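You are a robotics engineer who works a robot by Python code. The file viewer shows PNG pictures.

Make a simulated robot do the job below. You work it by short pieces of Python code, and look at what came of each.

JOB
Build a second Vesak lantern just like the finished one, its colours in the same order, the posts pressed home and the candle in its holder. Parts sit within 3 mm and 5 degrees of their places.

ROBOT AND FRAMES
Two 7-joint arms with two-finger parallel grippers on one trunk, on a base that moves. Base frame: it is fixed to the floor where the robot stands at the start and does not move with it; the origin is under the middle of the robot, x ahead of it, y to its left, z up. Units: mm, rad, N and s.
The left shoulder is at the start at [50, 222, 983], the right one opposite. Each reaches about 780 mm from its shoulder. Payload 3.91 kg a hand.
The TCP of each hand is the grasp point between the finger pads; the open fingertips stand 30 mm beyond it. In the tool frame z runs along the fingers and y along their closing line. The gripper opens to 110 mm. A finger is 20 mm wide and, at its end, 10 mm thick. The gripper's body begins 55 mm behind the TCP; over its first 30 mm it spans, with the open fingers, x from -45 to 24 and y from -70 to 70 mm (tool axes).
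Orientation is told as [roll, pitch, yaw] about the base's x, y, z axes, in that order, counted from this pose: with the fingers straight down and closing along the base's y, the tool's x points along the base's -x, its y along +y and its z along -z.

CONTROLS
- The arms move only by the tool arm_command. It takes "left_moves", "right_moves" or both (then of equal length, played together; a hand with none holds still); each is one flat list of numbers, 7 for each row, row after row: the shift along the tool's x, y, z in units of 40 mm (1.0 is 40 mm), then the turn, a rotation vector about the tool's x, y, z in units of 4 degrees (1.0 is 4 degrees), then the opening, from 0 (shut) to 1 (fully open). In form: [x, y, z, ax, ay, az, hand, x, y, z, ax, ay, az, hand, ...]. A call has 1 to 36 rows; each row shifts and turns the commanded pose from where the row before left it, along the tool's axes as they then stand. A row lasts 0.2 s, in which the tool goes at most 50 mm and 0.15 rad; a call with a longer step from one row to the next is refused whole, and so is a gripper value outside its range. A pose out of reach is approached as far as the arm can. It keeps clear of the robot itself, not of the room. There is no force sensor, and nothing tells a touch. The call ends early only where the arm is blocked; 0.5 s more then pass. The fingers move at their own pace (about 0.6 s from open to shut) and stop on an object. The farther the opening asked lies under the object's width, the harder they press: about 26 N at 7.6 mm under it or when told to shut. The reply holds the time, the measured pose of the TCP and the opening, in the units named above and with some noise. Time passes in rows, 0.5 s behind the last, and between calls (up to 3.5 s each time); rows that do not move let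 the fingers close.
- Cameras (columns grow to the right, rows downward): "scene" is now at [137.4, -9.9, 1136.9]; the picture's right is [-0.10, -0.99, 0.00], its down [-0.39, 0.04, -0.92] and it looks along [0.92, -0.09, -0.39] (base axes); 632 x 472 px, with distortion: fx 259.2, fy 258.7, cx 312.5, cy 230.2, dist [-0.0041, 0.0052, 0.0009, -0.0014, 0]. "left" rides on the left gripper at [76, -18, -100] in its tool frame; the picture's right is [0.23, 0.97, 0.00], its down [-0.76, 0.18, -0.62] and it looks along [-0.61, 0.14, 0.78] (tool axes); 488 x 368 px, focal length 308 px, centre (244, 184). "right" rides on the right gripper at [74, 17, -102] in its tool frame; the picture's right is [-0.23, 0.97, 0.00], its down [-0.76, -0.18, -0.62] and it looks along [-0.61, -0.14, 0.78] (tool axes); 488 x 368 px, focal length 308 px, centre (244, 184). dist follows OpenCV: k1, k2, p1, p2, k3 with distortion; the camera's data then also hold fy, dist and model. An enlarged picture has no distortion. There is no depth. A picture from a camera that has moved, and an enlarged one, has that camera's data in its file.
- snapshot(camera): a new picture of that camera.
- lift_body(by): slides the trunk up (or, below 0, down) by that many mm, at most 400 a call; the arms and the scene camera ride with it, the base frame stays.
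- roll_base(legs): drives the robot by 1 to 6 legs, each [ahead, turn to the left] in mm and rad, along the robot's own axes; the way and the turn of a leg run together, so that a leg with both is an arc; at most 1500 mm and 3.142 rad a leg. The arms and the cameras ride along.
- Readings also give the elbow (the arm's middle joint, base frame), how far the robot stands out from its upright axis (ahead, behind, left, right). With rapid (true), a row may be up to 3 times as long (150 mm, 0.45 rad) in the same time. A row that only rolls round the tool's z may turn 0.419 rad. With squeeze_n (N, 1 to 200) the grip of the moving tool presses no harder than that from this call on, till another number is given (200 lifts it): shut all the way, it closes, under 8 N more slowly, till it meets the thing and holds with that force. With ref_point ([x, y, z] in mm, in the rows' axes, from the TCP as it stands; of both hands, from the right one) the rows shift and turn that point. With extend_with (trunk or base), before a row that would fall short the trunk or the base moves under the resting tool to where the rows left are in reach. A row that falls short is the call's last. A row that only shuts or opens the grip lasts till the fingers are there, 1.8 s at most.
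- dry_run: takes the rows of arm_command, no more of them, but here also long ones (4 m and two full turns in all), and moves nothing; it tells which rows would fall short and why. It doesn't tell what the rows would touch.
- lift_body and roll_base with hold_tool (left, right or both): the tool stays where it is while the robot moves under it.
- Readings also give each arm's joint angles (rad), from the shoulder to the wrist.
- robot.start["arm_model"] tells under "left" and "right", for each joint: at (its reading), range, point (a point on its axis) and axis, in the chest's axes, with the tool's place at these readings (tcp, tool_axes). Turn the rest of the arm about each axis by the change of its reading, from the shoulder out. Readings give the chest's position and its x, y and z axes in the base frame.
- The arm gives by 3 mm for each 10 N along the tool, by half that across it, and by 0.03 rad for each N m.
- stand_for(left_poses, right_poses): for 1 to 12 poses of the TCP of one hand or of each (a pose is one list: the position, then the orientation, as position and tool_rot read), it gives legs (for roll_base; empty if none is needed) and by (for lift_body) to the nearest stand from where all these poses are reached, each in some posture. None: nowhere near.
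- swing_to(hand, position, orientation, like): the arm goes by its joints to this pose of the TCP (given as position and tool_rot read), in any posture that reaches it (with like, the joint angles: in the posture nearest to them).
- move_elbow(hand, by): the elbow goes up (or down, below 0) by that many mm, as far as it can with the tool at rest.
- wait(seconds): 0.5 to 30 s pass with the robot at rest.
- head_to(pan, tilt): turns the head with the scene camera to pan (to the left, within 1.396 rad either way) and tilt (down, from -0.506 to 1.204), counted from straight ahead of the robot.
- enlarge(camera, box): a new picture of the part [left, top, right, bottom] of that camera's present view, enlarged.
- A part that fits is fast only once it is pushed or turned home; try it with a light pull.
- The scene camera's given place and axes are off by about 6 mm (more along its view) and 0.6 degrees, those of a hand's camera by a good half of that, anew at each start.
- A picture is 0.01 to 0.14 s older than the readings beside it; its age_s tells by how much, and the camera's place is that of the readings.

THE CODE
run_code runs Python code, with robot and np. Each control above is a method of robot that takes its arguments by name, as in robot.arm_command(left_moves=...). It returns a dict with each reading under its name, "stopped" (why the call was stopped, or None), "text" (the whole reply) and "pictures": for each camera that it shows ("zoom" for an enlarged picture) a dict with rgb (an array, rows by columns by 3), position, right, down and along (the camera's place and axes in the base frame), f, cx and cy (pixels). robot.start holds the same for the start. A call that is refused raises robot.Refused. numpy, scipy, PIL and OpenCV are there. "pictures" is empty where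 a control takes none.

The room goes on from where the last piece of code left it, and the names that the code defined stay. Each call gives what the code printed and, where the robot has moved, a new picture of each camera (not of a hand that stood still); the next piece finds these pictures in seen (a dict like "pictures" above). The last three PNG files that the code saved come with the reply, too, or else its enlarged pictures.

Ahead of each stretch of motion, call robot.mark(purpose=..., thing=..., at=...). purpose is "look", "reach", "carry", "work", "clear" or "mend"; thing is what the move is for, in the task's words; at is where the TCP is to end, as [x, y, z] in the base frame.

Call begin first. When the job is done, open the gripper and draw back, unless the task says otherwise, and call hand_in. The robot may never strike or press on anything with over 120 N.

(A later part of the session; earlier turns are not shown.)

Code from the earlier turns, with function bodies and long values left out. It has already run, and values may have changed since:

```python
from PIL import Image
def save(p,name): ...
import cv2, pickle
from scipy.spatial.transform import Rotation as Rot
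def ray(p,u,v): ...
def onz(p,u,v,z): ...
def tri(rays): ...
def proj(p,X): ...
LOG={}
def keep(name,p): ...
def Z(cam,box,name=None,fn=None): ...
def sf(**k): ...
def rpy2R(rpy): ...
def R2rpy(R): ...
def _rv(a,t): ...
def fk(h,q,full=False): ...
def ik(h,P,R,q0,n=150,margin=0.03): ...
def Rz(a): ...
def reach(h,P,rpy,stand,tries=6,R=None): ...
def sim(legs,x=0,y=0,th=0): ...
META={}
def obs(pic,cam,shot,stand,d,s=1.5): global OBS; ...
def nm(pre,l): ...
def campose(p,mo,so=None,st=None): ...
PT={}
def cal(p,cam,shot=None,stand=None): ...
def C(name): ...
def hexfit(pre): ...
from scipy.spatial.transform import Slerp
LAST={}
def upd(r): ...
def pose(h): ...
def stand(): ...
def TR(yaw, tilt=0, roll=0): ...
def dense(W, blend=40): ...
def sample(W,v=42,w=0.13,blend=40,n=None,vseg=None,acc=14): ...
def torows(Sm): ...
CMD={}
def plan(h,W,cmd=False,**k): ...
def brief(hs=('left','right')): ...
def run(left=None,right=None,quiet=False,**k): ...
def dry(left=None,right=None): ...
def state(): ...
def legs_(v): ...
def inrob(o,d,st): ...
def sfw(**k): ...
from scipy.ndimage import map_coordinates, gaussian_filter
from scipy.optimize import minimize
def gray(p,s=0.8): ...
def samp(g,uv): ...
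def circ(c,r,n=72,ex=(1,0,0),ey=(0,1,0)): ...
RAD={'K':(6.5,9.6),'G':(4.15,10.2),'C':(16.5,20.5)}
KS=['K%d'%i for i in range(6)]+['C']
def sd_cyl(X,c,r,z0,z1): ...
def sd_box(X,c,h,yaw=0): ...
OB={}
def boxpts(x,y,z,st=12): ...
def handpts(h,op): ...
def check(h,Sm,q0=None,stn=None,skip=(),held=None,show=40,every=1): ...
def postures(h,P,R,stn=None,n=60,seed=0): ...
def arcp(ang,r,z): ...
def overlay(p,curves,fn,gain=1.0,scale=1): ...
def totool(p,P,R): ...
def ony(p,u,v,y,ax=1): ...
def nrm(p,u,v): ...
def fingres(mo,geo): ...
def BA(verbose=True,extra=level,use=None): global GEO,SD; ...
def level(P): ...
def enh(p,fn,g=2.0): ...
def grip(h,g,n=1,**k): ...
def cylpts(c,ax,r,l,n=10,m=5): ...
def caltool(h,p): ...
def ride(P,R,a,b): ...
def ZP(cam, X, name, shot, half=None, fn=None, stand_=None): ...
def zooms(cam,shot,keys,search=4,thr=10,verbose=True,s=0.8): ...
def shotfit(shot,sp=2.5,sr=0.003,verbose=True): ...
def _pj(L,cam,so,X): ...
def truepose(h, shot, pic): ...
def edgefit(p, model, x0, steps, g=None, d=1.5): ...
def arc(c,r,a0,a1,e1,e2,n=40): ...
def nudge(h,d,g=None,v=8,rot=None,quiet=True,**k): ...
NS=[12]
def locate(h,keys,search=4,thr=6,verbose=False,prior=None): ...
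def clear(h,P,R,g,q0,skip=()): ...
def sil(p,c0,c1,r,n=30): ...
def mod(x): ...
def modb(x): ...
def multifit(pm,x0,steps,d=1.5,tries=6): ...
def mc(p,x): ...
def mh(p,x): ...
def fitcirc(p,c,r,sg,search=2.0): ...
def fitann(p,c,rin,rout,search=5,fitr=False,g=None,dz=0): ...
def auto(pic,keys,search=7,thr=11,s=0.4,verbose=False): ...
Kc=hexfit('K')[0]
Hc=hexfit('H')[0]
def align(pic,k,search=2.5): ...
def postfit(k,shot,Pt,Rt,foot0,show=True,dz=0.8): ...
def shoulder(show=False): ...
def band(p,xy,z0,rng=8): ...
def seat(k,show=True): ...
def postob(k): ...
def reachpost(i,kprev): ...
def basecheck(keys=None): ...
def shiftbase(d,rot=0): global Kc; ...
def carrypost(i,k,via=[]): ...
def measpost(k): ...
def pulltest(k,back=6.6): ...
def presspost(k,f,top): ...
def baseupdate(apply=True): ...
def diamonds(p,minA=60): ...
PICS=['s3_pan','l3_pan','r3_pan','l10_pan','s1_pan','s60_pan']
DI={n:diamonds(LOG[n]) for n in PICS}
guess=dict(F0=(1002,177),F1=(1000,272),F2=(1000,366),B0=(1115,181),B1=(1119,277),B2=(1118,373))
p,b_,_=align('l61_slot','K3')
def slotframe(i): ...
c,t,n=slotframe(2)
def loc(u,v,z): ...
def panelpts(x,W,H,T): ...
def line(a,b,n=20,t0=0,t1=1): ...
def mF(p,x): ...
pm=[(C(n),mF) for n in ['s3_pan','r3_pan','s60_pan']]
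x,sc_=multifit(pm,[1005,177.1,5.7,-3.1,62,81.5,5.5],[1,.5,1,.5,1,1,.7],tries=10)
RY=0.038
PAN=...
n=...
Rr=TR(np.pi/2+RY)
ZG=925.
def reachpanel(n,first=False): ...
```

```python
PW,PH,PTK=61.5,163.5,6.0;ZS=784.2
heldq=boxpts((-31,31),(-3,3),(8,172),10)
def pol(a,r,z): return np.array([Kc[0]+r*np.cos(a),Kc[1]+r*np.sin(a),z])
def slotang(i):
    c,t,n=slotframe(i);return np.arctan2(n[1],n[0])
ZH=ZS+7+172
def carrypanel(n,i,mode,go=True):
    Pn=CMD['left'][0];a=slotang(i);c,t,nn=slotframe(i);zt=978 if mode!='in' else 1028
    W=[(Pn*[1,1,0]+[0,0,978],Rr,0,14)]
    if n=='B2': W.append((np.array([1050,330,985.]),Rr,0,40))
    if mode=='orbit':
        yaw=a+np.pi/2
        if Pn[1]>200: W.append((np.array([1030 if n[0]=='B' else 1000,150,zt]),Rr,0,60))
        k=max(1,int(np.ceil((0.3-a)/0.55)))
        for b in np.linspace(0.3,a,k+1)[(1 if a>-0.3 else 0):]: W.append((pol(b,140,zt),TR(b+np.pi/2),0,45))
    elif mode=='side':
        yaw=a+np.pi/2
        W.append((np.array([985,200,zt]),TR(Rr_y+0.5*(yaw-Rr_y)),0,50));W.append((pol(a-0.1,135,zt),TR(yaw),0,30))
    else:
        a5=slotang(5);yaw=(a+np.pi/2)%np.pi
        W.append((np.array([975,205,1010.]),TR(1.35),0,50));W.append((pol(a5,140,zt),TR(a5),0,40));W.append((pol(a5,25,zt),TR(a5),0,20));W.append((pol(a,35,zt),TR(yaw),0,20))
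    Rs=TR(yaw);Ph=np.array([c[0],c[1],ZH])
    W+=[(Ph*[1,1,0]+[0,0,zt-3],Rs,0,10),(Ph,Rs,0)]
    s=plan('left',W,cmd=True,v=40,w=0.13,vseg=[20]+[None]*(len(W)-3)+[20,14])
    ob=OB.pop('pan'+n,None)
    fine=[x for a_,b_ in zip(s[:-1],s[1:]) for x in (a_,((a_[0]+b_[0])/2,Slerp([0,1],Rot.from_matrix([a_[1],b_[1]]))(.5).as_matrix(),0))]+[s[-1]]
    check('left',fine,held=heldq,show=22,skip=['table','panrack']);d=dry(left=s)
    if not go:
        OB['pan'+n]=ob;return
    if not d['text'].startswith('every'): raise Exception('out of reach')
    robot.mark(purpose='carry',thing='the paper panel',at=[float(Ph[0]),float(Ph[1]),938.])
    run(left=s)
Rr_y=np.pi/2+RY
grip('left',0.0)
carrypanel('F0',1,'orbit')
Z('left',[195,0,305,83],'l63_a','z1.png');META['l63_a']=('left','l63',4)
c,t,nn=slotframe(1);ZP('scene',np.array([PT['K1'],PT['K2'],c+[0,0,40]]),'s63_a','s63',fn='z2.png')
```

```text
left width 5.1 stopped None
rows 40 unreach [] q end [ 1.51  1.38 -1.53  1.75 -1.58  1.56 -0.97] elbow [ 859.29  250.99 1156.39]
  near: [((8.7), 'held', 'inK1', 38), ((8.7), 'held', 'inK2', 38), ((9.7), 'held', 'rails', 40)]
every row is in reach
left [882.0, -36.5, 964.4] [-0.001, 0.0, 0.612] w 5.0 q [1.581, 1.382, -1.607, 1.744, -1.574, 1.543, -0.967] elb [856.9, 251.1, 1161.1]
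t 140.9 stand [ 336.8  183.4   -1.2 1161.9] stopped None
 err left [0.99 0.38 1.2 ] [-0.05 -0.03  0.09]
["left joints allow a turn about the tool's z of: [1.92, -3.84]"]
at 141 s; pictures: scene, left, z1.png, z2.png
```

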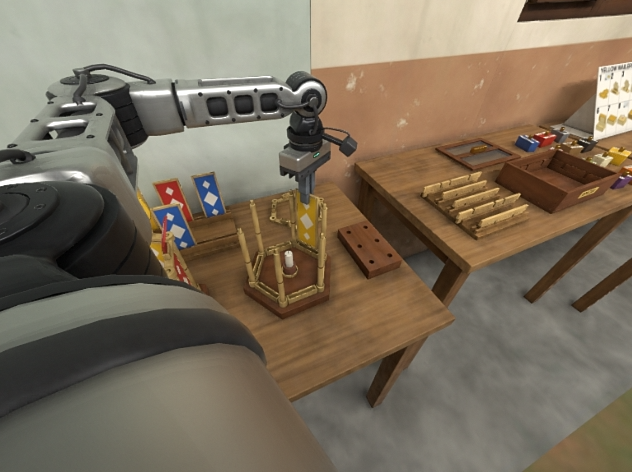

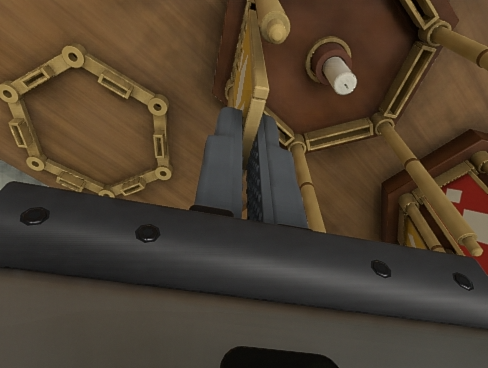

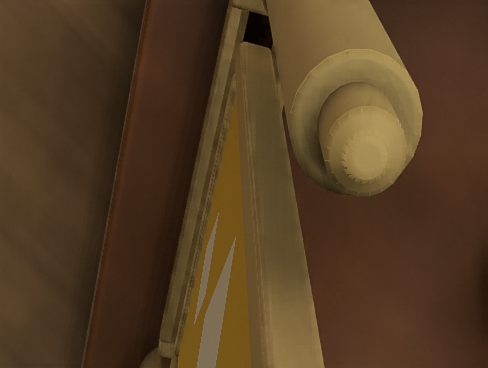

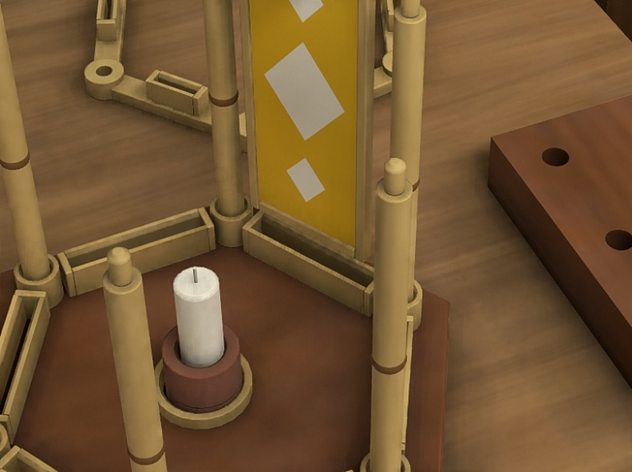

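```python
def hit_box(o,X,c,Rb,h):
    oo=(o-c)@Rb;D=(X-o)@Rb;D=np.where(np.abs(D)<1e-9,1e-9,D)
    t1=(-h-oo)/D;t2=(h-oo)/D;tn=np.minimum(t1,t2).max(1);tf=np.maximum(t1,t2).min(1)
    return (tn<tf)&(tn<1)&(tf>0)
def hit_cyl(o,X,c,r,z0,z1):
    D=X-o;oc=(o-c)[:2];a=(D[:,:2]**2).sum(1);b=D[:,:2]@oc;cc=oc@oc-r*r;disc=b*b-a*cc;ok=disc>0;sq=np.sqrt(np.maximum(disc,0))
    ta=(-b-sq)/a;tb=(-b+sq)/a;tz1=(z0-o[2])/D[:,2];tz2=(z1-o[2])/D[:,2]
    tn=np.maximum(ta,np.minimum(tz1,tz2));tf=np.minimum(tb,np.maximum(tz1,tz2));return ok&(tn<tf)&(tn<1)&(tf>0)
def visible(p,X,boxes,cyls):
    o=p['position'];v=np.ones(len(X),bool)
    for b in boxes: v&=~hit_box(o,X,*b)
    for c in cyls: v&=~hit_cyl(o,X,*c)
    uv=proj(p,X);H,W=p['rgb'].shape[:2]
    return v&(uv[:,0]>3)&(uv[:,0]<W-4)&(uv[:,1]>2)&(uv[:,1]<H-4)
class EF:
    # edge fit with fixed visibility masks; segs: list of (a,b,n,weight) in a local frame
    def __init__(s,p,segs,T0,boxes,cyls,sig=1.0):
        s.p=p;s.im=[gaussian_filter(p['rgb'][...,i].astype(float),sig) for i in range(3)]
        L=[];D=[];Wt=[]
        for a,b,n,w in segs:
            a=np.array(a,float);b=np.array(b,float);L.append(line(a,b,n,.06,.94));D.append(np.tile((b-a)/np.linalg.norm(b-a),(n,1)));Wt+= [w]*n
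        L=np.vstack(L);D=np.vstack(D);Wt=np.array(Wt,float);m=visible(p,L@T0[1].T+T0[0],boxes,cyls);s.L,s.D,s.W=L[m],D[m],Wt[m]
    def score(s,T,d=1.3):
        if len(s.L)==0: return 0
        X=s.L@T[1].T+T[0];uv=proj(s.p,X);t=proj(s.p,X+0.3*s.D@T[1].T)-uv;nn=np.c_[-t[:,1],t[:,0]];nn/=np.linalg.norm(nn,axis=1)[:,None]+1e-9
        e=np.sqrt(sum((samp(c,uv+d*nn)-samp(c,uv-d*nn))**2 for c in s.im));return (np.sqrt(e)*s.W).sum()/max(s.W.sum(),25)
    def pts(s,T): return s.L@T[1].T+T[0]
def opt(f,x0,steps,n=300,top=4):
    rng=np.random.default_rng(0);x0=np.array(x0,float);steps=np.array(steps,float)
    Xs=x0+rng.uniform(-1,1,(n,len(x0)))*steps;Xs[0]=x0;v=np.array([f(x) for x in Xs]);best=None
    for j in np.argsort(-v)[:top]:
        r=minimize(lambda x:-f(x),Xs[j],method='Nelder-Mead',options=dict(xatol=.01,fatol=1e-4,initial_simplex=np.vstack([Xs[j],Xs[j]+np.diag(steps)*.15])))
        if best is None or r.fun<best.fun: best=r
    return best.x,-best.fun
def dots(p,groups,scale=2,gain=1.3,crop=None):
    im=cv2.resize(np.clip(p['rgb']*float(gain),0,255).astype(np.uint8),None,fx=scale,fy=scale,interpolation=cv2.INTER_CUBIC)
    for X,col in zip(groups,[(0,255,0),(255,0,255),(0,255,255),(255,255,255)]):
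        if len(X):
            for uv in (proj(p,X)+.5)*scale-.5: cv2.circle(im,tuple(int(round(a*16)) for a in uv),18,col,-1,cv2.LINE_AA,4)
    if crop is not None:
        c=proj(p,crop[0])[0]*scale;w,h=crop[1:];x0=int(np.clip(c[0]-w/2,0,max(0,im.shape[1]-w)));y0=int(np.clip(c[1]-h/2,0,max(0,im.shape[0]-h)));im=im[y0:y0+h,x0:x0+w]
    return im
SLOTSEG=[((-31,s_*6.65,0),(31,s_*6.65,0),24,.7) for s_ in (1,-1)]+[((-31,s_*4.65,0),(31,s_*4.65,0),24,.4) for s_ in (1,-1)]+[((s_*34.7,-6.5,0),(s_*34.7,6.5,0),10,1) for s_ in (1,-1)]+[((s_*31.5,-6.5,0),(s_*31.5,6.5,0),12,1.5) for s_ in (1,-1)]
def pansegs(W=PW):
    w=W/2;S_=[]
    for s_ in (1,-1):
        S_+=[((-w,s_*3,0),(w,s_*3,0),24,.8),((s_*w,-3,0),(s_*w,3,0),10,2)]
        for u in (1,-1): S_.append(((s_*w,u*3,0),(s_*w,u*3,60),16,.6))
    return S_
DONE={}
def slotT(i):
    c,t,n=slotframe(i);c=c.copy();c[2]=ZS;return c,np.c_[t,np.cross([0,0,1],t),[0,0,1]]
def occl():
    cy=[(PT[k],6.4,760,948) for k in KS[:6]]+[(Kc,9.5,760,833),(Kc,16,760,792)]
    bx=[(slotT(j)[0]+[0,0,64],slotT(j)[1],np.array([32,6,82.])) for j in DONE]
    return bx,cy
def measpanel(i,foot,show=True,rng=(3,1.5,2.5),slotr=1.5):
    # foot: bottom-centre of the panel in the tool frame
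    NS[0]+=1;l='l%d'%NS[0];s_='s%d'%NS[0]
    Z('left',[200,0,300,75],l+'_a');META[l+'_a']=('left',l,4);c,Rs=slotT(i)
    ZP('scene',np.array([c+Rs[:,0]*45,c-Rs[:,0]*45,c+[0,0,40]]),s_+'_a',s_)
    Pt,Rt=truepose('left',l,l+'_a');f0=Pt+Rt@foot;ex=Rt[:,0]*np.sign(Rt[:,0]@Rs[:,0]);ez=-Rt[:,2];Rp_=np.c_[ex,np.cross(ez,ex),ez]
    bx,cy=occl();P_=[]
    hand=[(Pt+Rt@[0,0,-15],Rt,np.array([11,14,45.])),(Pt+Rt@[-10,0,-95],Rt,np.array([36,64,40.]))]
    for n in (l,s_):
        p=C(n+'_a');pb=(f0+Rp_@[0,0,PH/2],Rp_,np.array([PW/2+2,3.8,PH/2+1.5]))
        e=EF(p,SLOTSEG,(c,Rs),bx+hand+[pb],cy)
        x,sc=opt(lambda x:e.score((c+Rs@[x[0],x[1],0],Rs)),[0,0],[slotr,slotr],150)
        if len(e.L)<25: x=x*0
        q=dict(p);q['position']=p['position']-Rs@[x[0],x[1],0];P_.append((q,e,x,sc))
    sh=Rs@[*P_[0][2],0];f0=f0-sh
    own=(f0+Rp_@[0,0,PH/2],Rp_,np.array([PW/2-.1,2.9,PH/2-.1]))
    E=[EF(q,pansegs(),(f0,Rp_),bx+hand+[own,(c-[0,0,9],Rs,np.array([34.7,6.65,9.]))][:1+(f0[2]>ZS+3)],cy) for q,_,_,_ in P_]
    T=lambda x:(f0+Rs@x[:3],Rp_)
    x,sc=opt(lambda x:E[0].score(T(x))+0.7*E[1].score(T(x)),[0,0,0],rng,500)
    f=T(x)[0];off=(f-c)@Rs;topo=(Pt-sh-c)@Rs
    print('slot align',[(a[2].round(2).tolist(),round(float(a[3]),1),len(a[1].L)) for a in P_],'\n foot in slot frame',off,'scores',[round(float(e.score(T(x))),1) for e in E],[len(e.L) for e in E],'tcp',topo,'yaw deg %.2f'%np.degrees(np.arcsin(np.cross(Rs[:,0],ex)[2])),'foot in tool',(f-Pt+sh)@Rt)
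    if show:
        a=dots(P_[0][0],[P_[0][1].pts((c,Rs)),E[0].pts(T(x))],2,1.6)[:,250:730];b=dots(P_[1][0],[P_[1][1].pts((c,Rs)),E[1].pts(T(x))],3,1.2,(c+[0,0,10],620,736))
        Image.fromarray(np.hstack([a,b])).save('z1.png')
    return off,(f-Pt+sh)@Rt
off,foot=measpanel(1,np.array([0,0,172.]))
```

```text
slot align [([-0.4, -0.64], 5.6, 54), ([1.37, -0.66], 7.5, 74)] 
 foot in slot frame [-3.19  1.12  6.28] scores [6.3, 3.9] [46, 82] tcp [ -1.64   1.03 180.52] yaw deg 0.14 foot in tool [ -1.52   0.01 174.24]
at 141 s; pictures: z1.png
```

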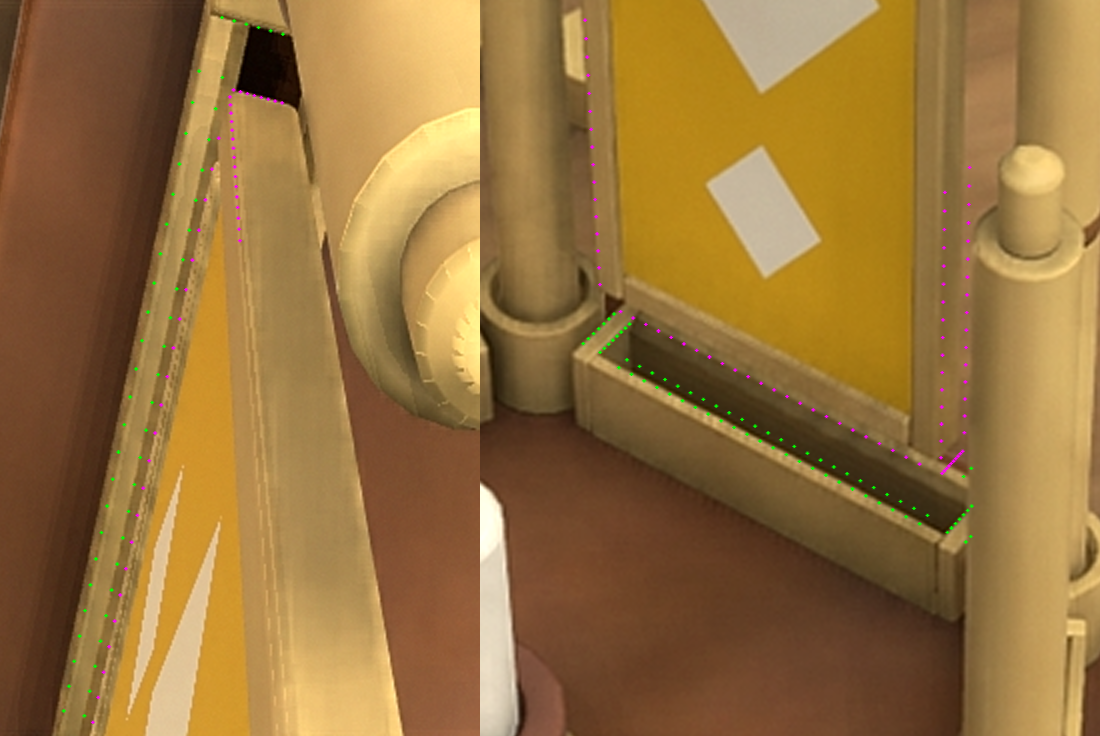

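```python
def localslot(pic,i,K0=None):
    p=C(pic);F=[fitann(p,PT['K%d'%j],*RAD['K'],search=4,dz=-1)[0] for j in (i,(i+1)%6)]
    c=(F[0]+F[1])/2;t=(F[1]-F[0])/np.linalg.norm(F[1]-F[0]);return p,c,np.c_[t,np.cross([0,0,1],t),[0,0,1]]
items=[localslot(a,b) for a,b in [('s15_cup',0),('s15_cup',1),('s15_cup',3),('s15_cup',4),('s3_base',1),('s3_base',4),('s3_base',0),('l5_base',0),('l5_base',2),('l5_base',4),('r3_base',0)]]
def segs(x):
    return [((-31,s_*x[1],x[0]),(31,s_*x[1],x[0]),24,1) for s_ in (1,-1)]+[((s_*x[2],-6,x[0]),(s_*x[2],6,x[0]),10,1) for s_ in (1,-1)]+[((s_*x[3],-3,x[0]),(s_*x[3],3,x[0]),10,1) for s_ in (1,-1)]
Es=[EF(p,segs([0,6.65,34.7,31.5]),(c,R_),[],[],0.7) for p,c,R_ in items]
def sc(x):
    L=np.vstack([line(np.array(a,float),np.array(b,float),n,.06,.94) for a,b,n,w in segs(x)]);tot=0
    for e,(p,c,R_) in zip(Es,items):
        if len(e.L)!=len(L): continue
        e.L=L;tot+=e.score((c,R_),0.8)
    return tot
x,v=opt(sc,[-1,6.65,34.7,31.5],[2,.6,.6,.6],200);print(x,v,PT['K0'][2]+x[0])
p,c,R_=items[1];sc(x);Image.fromarray(dots(p,[Es[1].pts((c,R_))],4,1.2,(c,900,600))).save('z1.png')
p,c,R_=items[3];Image.fromarray(dots(p,[Es[3].pts((c,R_))],4,1.2,(c,900,600))).save('z2.png')
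```

```text
[-1.83  6.87 34.84 31.74] 104.92676286178903 781.5966409937005
at 141 s; pictures: z1.png, z2.png
```

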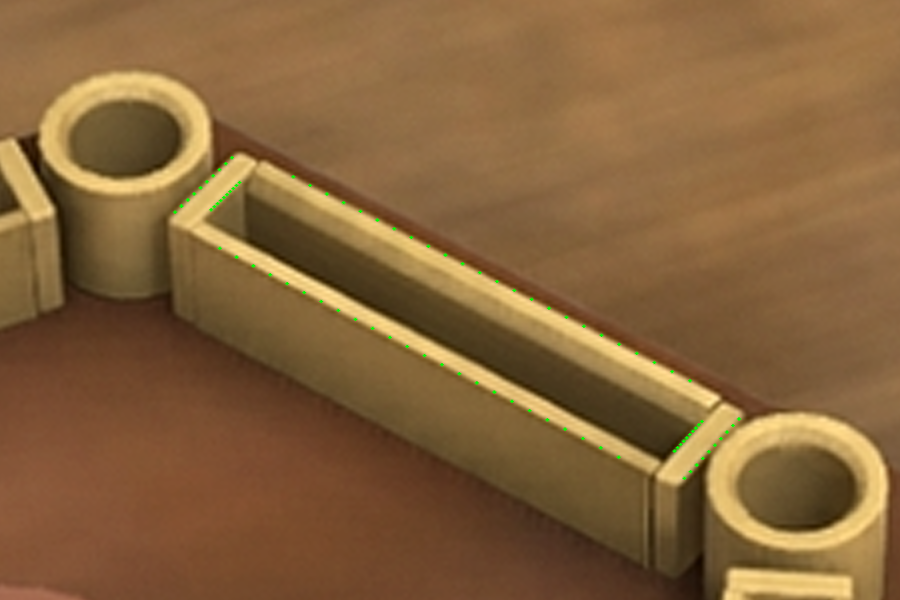

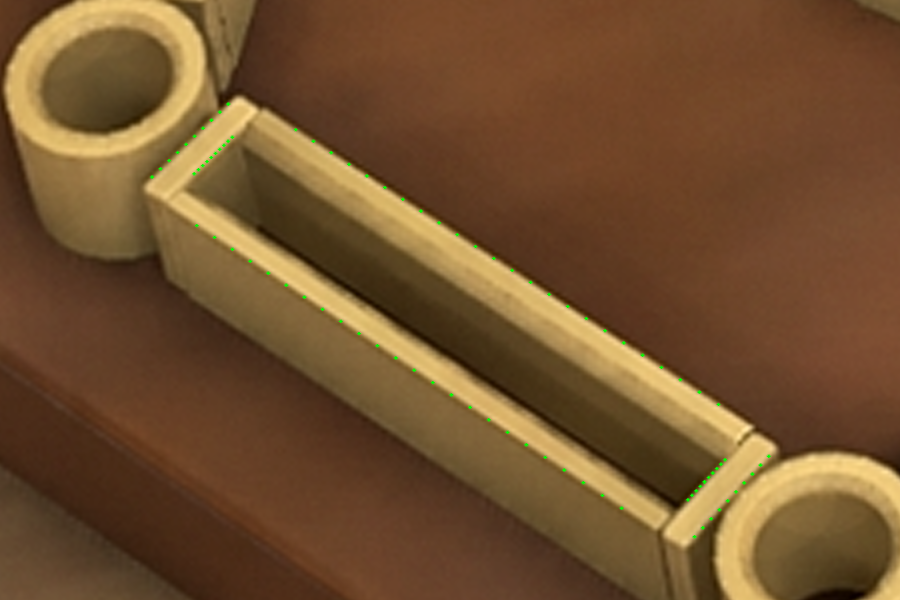

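```python
ZS=781.6
SLOTSEG=[((-31,s_*6.8,0),(31,s_*6.8,0),24,.7) for s_ in (1,-1)]+[((s_*34.8,-6.5,0),(s_*34.8,6.5,0),10,1) for s_ in (1,-1)]+[((s_*31.72,-3.5,0),(s_*31.72,3.5,0),12,1.5) for s_ in (1,-1)]+[((-31,s_*6.8,-15.4),(31,s_*6.8,-15.4),16,.4) for s_ in (1,-1)]
def measpanel(i,foot,show=True,rng=(3.5,2,1.5),slotr=1.5):
    NS[0]+=1;l='l%d'%NS[0];s_='s%d'%NS[0]
    Z('left',[200,0,300,75],l+'_a');META[l+'_a']=('left',l,4);c,Rs=slotT(i)
    ZP('scene',np.array([c+Rs[:,0]*45,c-Rs[:,0]*45,c+[0,0,115]]),s_+'_a',s_)
    Pt,Rt=truepose('left',l,l+'_a');f0=Pt+Rt@foot;ex=Rt[:,0]*np.sign(Rt[:,0]@Rs[:,0]);ez=-Rt[:,2];Rp_=np.c_[ex,np.cross(ez,ex),ez]
    bx,cy=occl();P_=[];sbox=(c-[0,0,7.7],Rs,np.array([34.6,6.6,7.5]))
    hand=[(Pt+Rt@[0,0,-15],Rt,np.array([11,14,45.])),(Pt+Rt@[-10,0,-95],Rt,np.array([36,64,40.]))]
    for n in (l,s_):
        p=C(n+'_a');pb=(f0+Rp_@[0,0,PH/2],Rp_,np.array([PW/2+1.5,3.8,PH/2+1]))
        e=EF(p,SLOTSEG,(c,Rs),bx+hand+[pb,sbox],cy,0.8)
        x,sc=opt(lambda x:e.score((c+Rs@[x[0],x[1],0],Rs),1.0)-0.15*(x@x),[0,0],[slotr,slotr],150)
        if len(e.L)<20: x=x*0
        q=dict(p);q['position']=p['position']-Rs@[x[0],x[1],0];P_.append((q,e,x,sc))
    sh=Rs@[*P_[0][2],0];f0=f0-sh
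    own=(f0+Rp_@[0,0,PH/2],Rp_,np.array([PW/2-.1,2.9,PH/2-.1]))
    E=EF(P_[0][0],pansegs(),(f0,Rp_),bx+hand+[own],cy)
    ps=P_[1][0];sg=np.sign((ps['position']-f0)@Rp_[:,1]);DM=[]
    for d in diamonds(ps):
        for h in (81.7,32.4,131):
            L=np.array([0,sg*2.4,h]);X=f0+Rp_@L;k=ps['f']/np.linalg.norm(X-ps['position'])
            cor=ps['position'];vis=visible(ps,np.array([X+Rp_@[a,0,b] for a,b in ((0,0),(9,0),(-9,0),(0,9),(0,-9))]+([X+Rp_@[a,0,b] for a,b in ((19,0),(-19,0),(0,20),(0,-20))] if h==81.7 else [])),bx+hand,cy).all()
            if np.linalg.norm(proj(ps,X)[0]-d[0])<6*k and vis: DM.append((L,d[0],k))
    T=lambda x:(f0+Rs@x[:3],Rp_)
    def dres(x): return np.array([(proj(ps,T(x)[0]+Rp_@L)[0]-uv)/k for L,uv,k in DM]).reshape(-1,2)
    x,sc=opt(lambda x:E.score(T(x),1.2)-0.5*np.sqrt(1+(dres(x)**2).sum()*4)-0.03*x[2]**2,[0,0,0],rng,700)
    f=T(x)[0];off=(f-c)@Rs;topo=(Pt-sh-c)@Rs
    print('slot align',[(a[2].round(2).tolist(),round(float(a[3]),1),len(a[1].L)) for a in P_],'\n foot in slot frame',off,'score',round(float(E.score(T(x))),1),len(E.L),'diam res',dres(x).round(2).tolist(),'tcp',topo,'yaw deg %.2f'%np.degrees(np.arcsin(np.cross(Rs[:,0],ex)[2])),'foot in tool',(f-Pt+sh)@Rt)
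    if show:
        E2=EF(ps,pansegs(),T(x),bx+hand+[(f+Rp_@[0,0,PH/2],Rp_,own[2])],cy)
        a=dots(P_[0][0],[P_[0][1].pts((c,Rs)),E.pts(T(x))],2,1.6)[:,250:730];b=dots(ps,[P_[1][1].pts((c,Rs)),E2.pts(T(x))],3,1.2,(c+[0,0,20],620,736))
        Image.fromarray(np.hstack([a,b])).save('z1.png')
    return off,(f-Pt+sh)@Rt
off,foot=measpanel(1,np.array([-1,0,173.]))
```

```text
slot align [([-0.9, -0.23], 5.4, 45), ([-0.05, -0.37], 7.4, 71)] 
 foot in slot frame [-2.3   0.84 11.24] score 6.1 46 diam res [[-0.01, 0.17], [-0.06, -0.12]] tcp [ -1.13   0.62 183.12] yaw deg 0.14 foot in tool [ -1.14  -0.11 171.88]
at 141 s; pictures: z1.png
```

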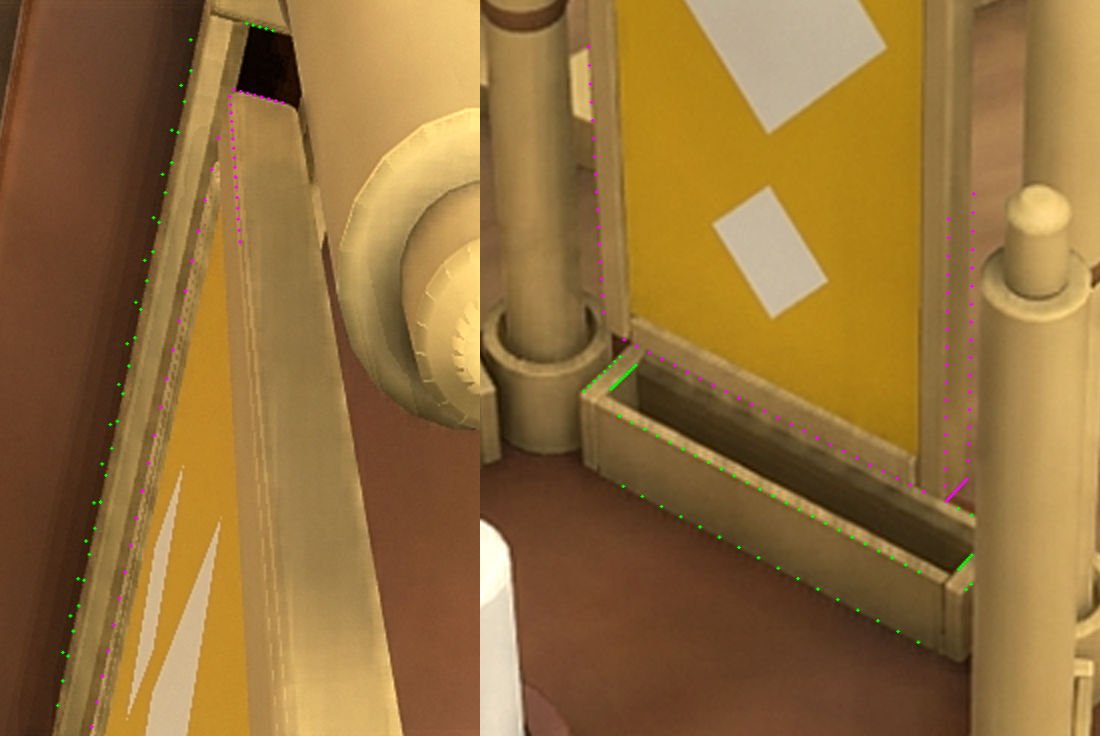

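```python
def tomouth(i,off,h=2.0):
    c,Rs=slotT(i);nudge('left',Rs@[-off[0],-off[1],h-off[2]],v=5)
tomouth(1,off-[0,0.25,0])
off,foot=measpanel(1,foot,rng=(1.5,1.2,1))
```

```text
slot align [([0.08, -0.88], 5.0, 44), ([-0.15, 1.6], 6.5, 52)] 
 foot in slot frame [-1.    0.04  0.38] score 6.5 43 diam res [] tcp [  0.31   0.19 172.59] yaw deg 0.16 foot in tool [ -1.21  -0.11 172.21]
at 142 s; pictures: scene, left, z1.png
```

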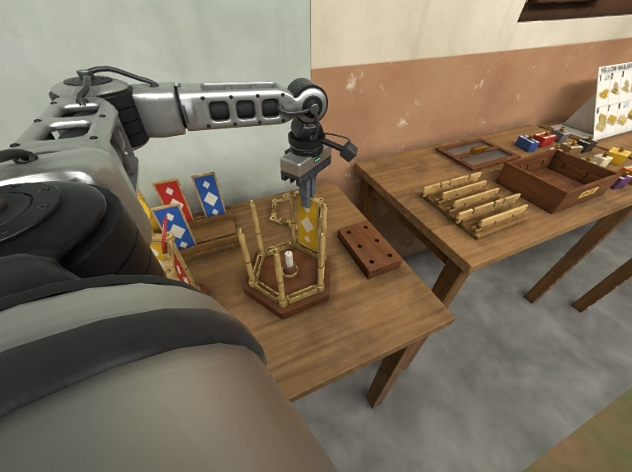

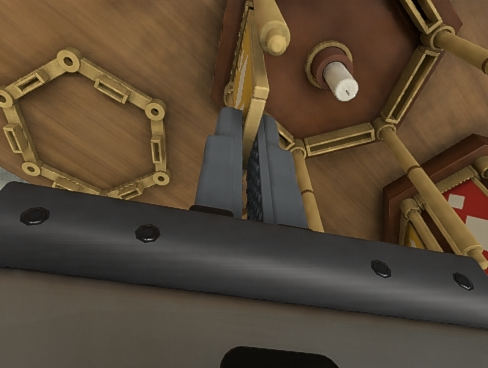

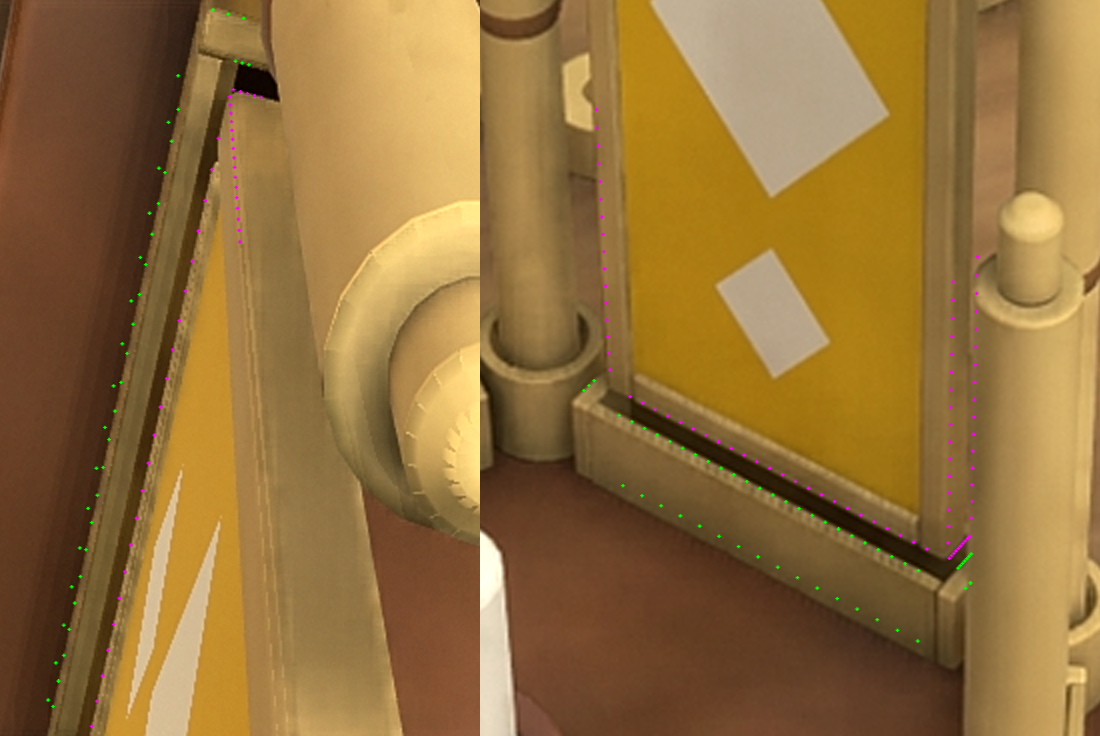

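```python
def enter(i,off,gain=1.1,depth=4.0,h=None):
    c,Rs=slotT(i);P0c,R0c=CMD['left'];h=off[2] if h is None else h
    d=Rs@[-gain*off[0],-off[1],0]
    run(left=plan('left',[(P0c+d+[0,0,-0.3],R0c,0,0),(P0c+d+[0,0,-h-depth],R0c,0)],cmd=True,v=3,vseg=[1.0,None]))
enter(1,np.array([-0.9,-0.2,1.5]))
off2,foot2=measpanel(1,foot,rng=(1.2,1.,1),slotr=0.8)
```

```text
left [879.2, -39.4, 949.6] [-0.001, -0.002, 0.611] w 5.0 q [1.548, 1.375, -1.623, 1.749, -1.59, 1.499, -0.955] elb [861.2, 247.6, 1160.9]
t 142.6 stand [ 336.7  183.4   -1.2 1161.9] stopped None
 err left [ 1.1  -0.95  1.14] [ 0.02 -0.13  0.03]
["left joints allow a turn about the tool's z of: [1.92, -3.84]"]
slot align [([-0.19, -0.76], 4.6, 39), ([0.02, -0.37], 5.2, 46)] 
 foot in slot frame [ 0.58  0.94 -4.93] score 5.8 40 diam res [] tcp [  2.35  -0.3  167.24] yaw deg 0.18 foot in tool [ -1.43  -1.05 172.18]
at 143 s; pictures: scene, left, z1.png
```

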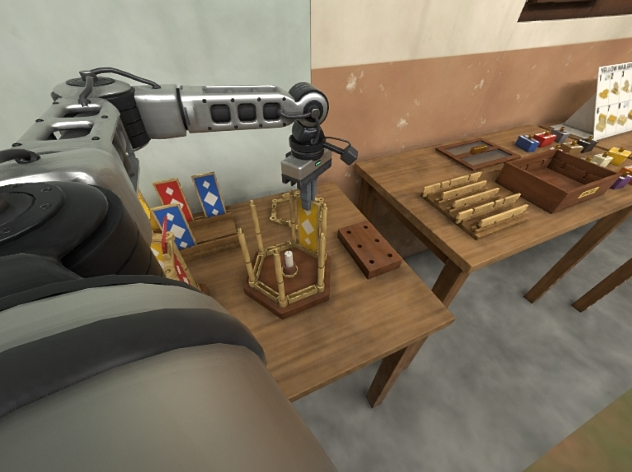

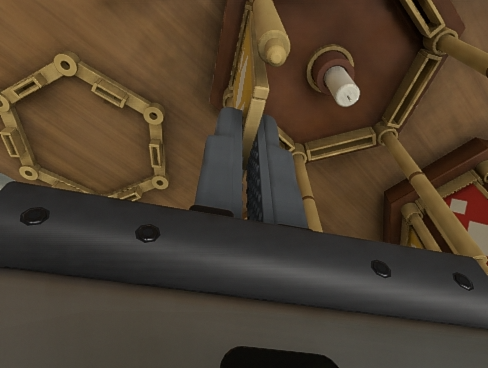

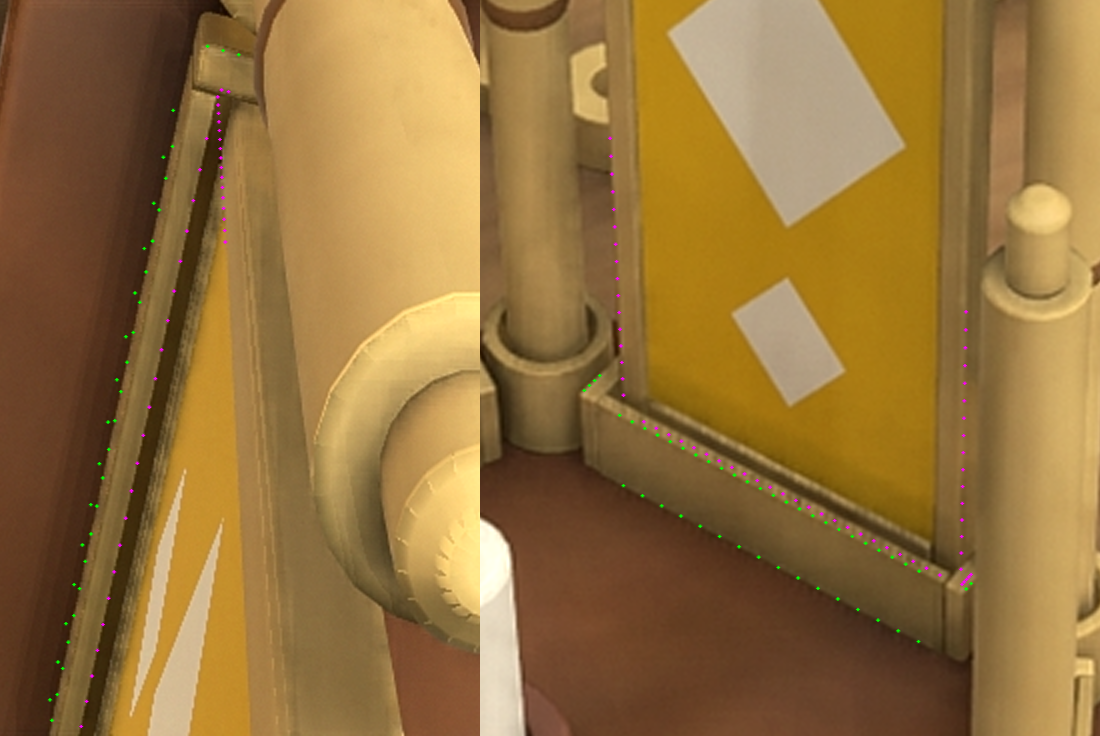

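```python
def seatpanel(i,dz):
    c,Rs=slotT(i);nudge('left',[0,0,-dz],v=6,quiet=False)
    z=LAST['left_position'][2];print('panel foot z',z-172.3)
    return z-172.3
def letgo(i,col):
    robot.mark(purpose='clear',thing='the seated panel',at=[float(x) for x in CMD['left'][0]*[1,1,0]+[0,0,1005]])
    grip('left',0.22);DONE[i]=col;c,Rs=slotT(i)
    OB['slot%d'%i]=lambda X,c=c,a=np.arctan2(Rs[1,0],Rs[0,0]):sd_box(X,[c[0],c[1],848],[31,7,82],a)
zf=seatpanel(1,12.2)
if zf<768.5:
    letgo(1,'yellow');reachpanel('F1');baseupdate(False)
    ZP('scene',np.vstack([circ(Kc,110),circ(Kc+[0,0,170],100)]),'tmp','tmp',fn='z1.png')
```

```text
left [878.4, -38.0, 938.6] [-0.001, 0.0, 0.612] w 5.0 q [1.525, 1.374, -1.63, 1.742, -1.599, 1.47, -0.956] elb [860.6, 250.7, 1156.1]
t 143.4 stand [ 337.8  184.4   -1.2 1162.7] stopped None
 err left [0.3  0.45 2.34] [-0.05 -0.03  0.09]
["left joints allow a turn about the tool's z of: [1.92, -3.84]"]
panel foot z 766.3
left width 23.7 stopped None
rows 18 unreach [] q end [ 1.68  2.09 -1.76  1.55 -1.62  1.47 -0.86] elbow [ 767.54  434.38 1144.23]
  near: [((4.7), 'fing', 'slot1', 0), ((6.8), 'fing', 'panF1', 18), ((19.8), 'body', 'fin', 18)]
every row is in reach
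left [1006.6, 271.5, 926.5] [-0.002, 0.0, 1.608] w 29.2 q [1.672, 2.079, -1.752, 1.536, -1.618, 1.477, -0.867] elb [768.3, 429.9, 1143.8]
t 148.5 stand [ 337.2  184.8   -1.2 1159.2] stopped None
 err left [ 2.  -0.7  1.5] [ 0.   -0.11 -0.05]
["left joints allow a turn about the tool's z of: [2.094, -3.84]"]
base shift [0.08 0.02] deg 0.00 n 5 res 0.06 ref [-0.09  0.19]
at 149 s; pictures: scene, left, z1.png
```

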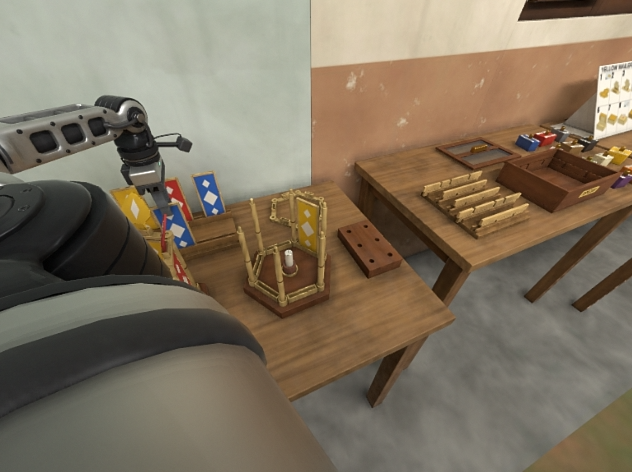

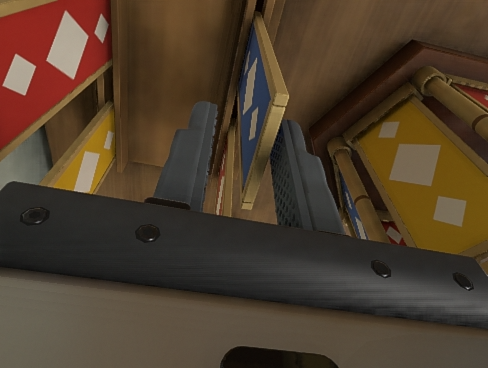

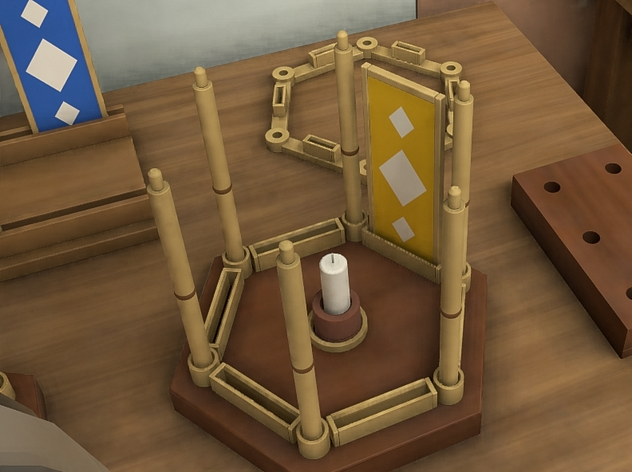

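```python
def lean(i,cam='scene',show=False):
    c,Rs=slotT(i);f=c*[1,1,0]+[0,0,766.2];NS[0]+=1;n=cam[0]+str(NS[0])
    ZP(cam,np.array([f+Rs@[a,0,b] for a in (-40,40) for b in (60,170)]),n+'_t',n);p=C(n+'_t')
    bx,cy=occl();bx=[b for b,j in zip(bx,DONE) if j!=i]
    w=PW/2;S_=[((-w,s_*3,PH),(w,s_*3,PH),24,1) for s_ in (1,-1)]+[((s_*w,-3,PH),(s_*w,3,PH),6,1) for s_ in (1,-1)]+[((s_*w,u*3,90),(s_*w,u*3,PH),14,.6) for s_ in (1,-1) for u in (1,-1)]
    sg=np.sign((p['position']-f)@Rs[:,1]);S_+=[((-w+4,sg*2.4,PH-4.8),(w-4,sg*2.4,PH-4.8),24,1)]
    e=EF(p,S_,(f,Rs),bx+[(f+[0,0,PH/2],Rs,np.array([w-.1,2.2,PH/2-.1]))],cy)
    T=lambda x:(f+Rs@[x[0],0,0],Rs@_rv([1,0,0],-x[1]/PH))
    x,sc=opt(lambda x:e.score(T(x)),[0,0],[1.2,9],300)
    print('slot',i,'along %.1f top lean %.1f mm'%tuple(x),'score %.1f'%sc,len(e.L))
    if show: Image.fromarray(dots(p,[e.pts(T(x))],2,1.1)).save('z2.png')
    return x
lean(1,show=True)
grip('left',0.0)
carrypanel('F1',0,'orbit')
off,foot=measpanel(0,np.array([-1,0,172.]))
```

```text
slot 1 along 0.9 top lean -0.8 mm score 7.1 126
left width 5.0 stopped None
rows 28 unreach [] q end [ 1.63  1.6  -1.65  1.79 -1.58  1.55 -0.09] elbow [ 844.33  315.29 1158.31]
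  near: [((8.7), 'held', 'inK0', 26), ((8.7), 'held', 'inK1', 26), ((9.7), 'held', 'rails', 28), ((19.8), 'body', 'fin', 4), ((21.3), 'held', 'slot1', 28)]
every row is in reach
left [917.6, 37.0, 965.1] [0.002, 0.005, 1.659] w 4.9 q [1.546, 1.609, -1.573, 1.791, -1.574, 1.539, -0.099] elb [844.3, 319.1, 1162.1]
t 152.4 stand [ 337.3  183.4   -1.2 1162.3] stopped None
 err left [2.87 1.61 1.9 ] [-0.3   0.09  0.06]
["left joints allow a turn about the tool's z of: [2.793, -2.967]"]
slot align [([-0.57, -0.24], 7.9, 48), ([-0.39, 0.03], 8.5, 95)] 
 foot in slot frame [-0.5   2.74 11.77] score 5.8 64 diam res [[0.32, 0.12], [0.34, -0.07]] tcp [ -0.47   3.25 183.31] yaw deg -0.00 foot in tool [ -1.01   0.22 171.53]
at 152 s; pictures: scene, left, z2.png, z1.png
```

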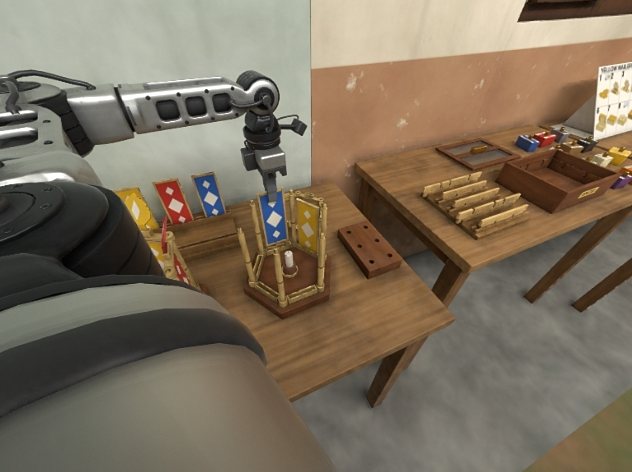

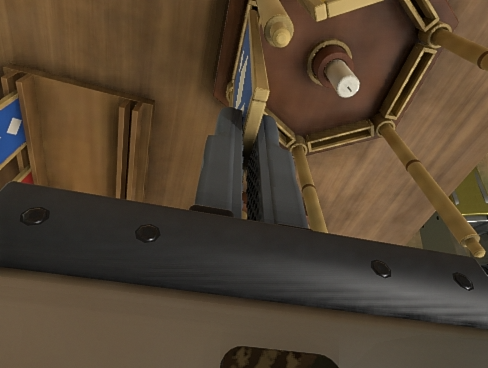

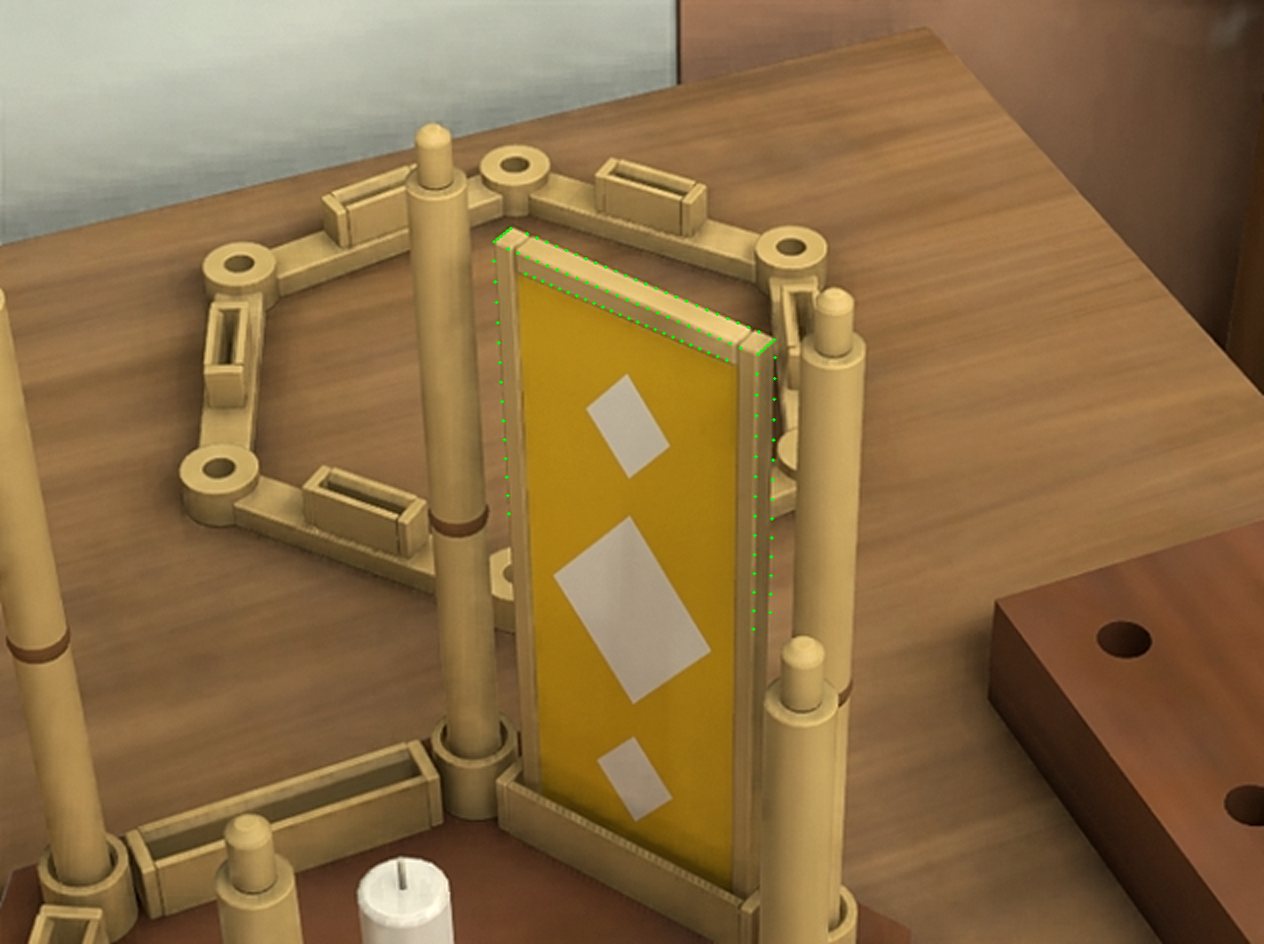

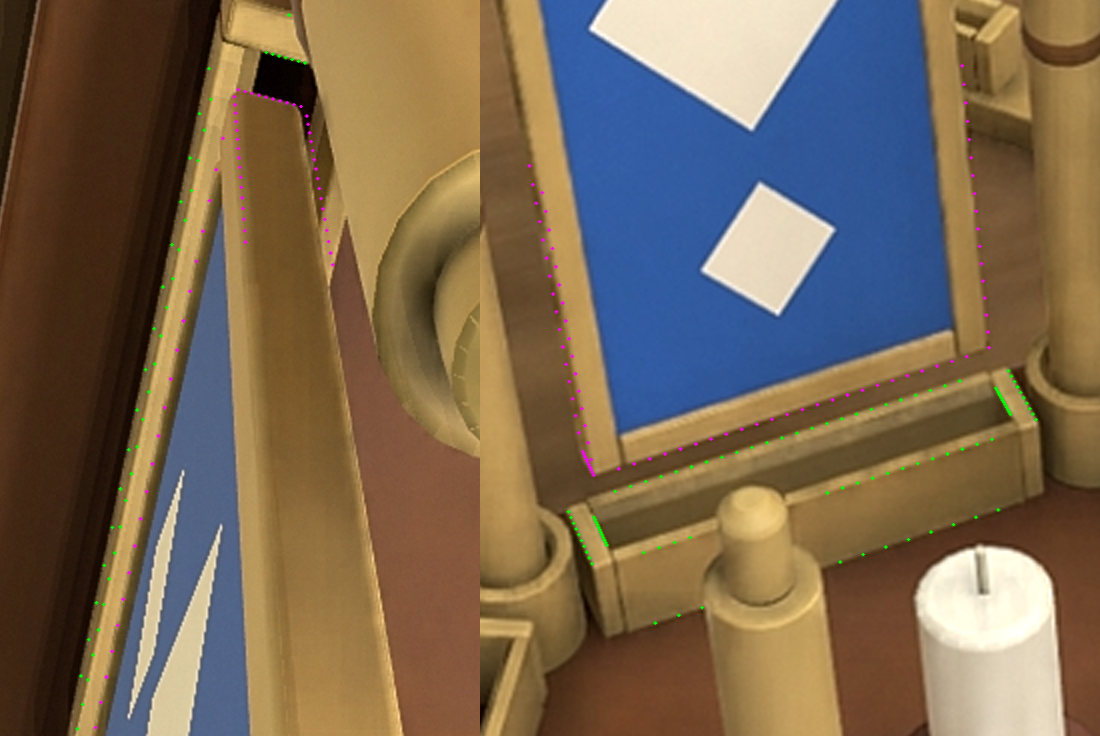

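```python
tomouth(0,off+[-0.15,0,0],2.5)
off,foot=measpanel(0,foot,rng=(1.5,1.2,1),slotr=1.0)
```

```text
slot align [([-0.65, 0.57], 6.4, 45), ([-0.31, -0.17], 6.8, 47)] 
 foot in slot frame [ 0.04 -1.03  2.83] score 7.5 39 diam res [[0.21, 0.17], [0.23, -0.12]] tcp [  0.49  -0.74 174.08] yaw deg 0.09 foot in tool [ -1.27  -0.09 171.25]
at 153 s; pictures: scene, left, z1.png
```

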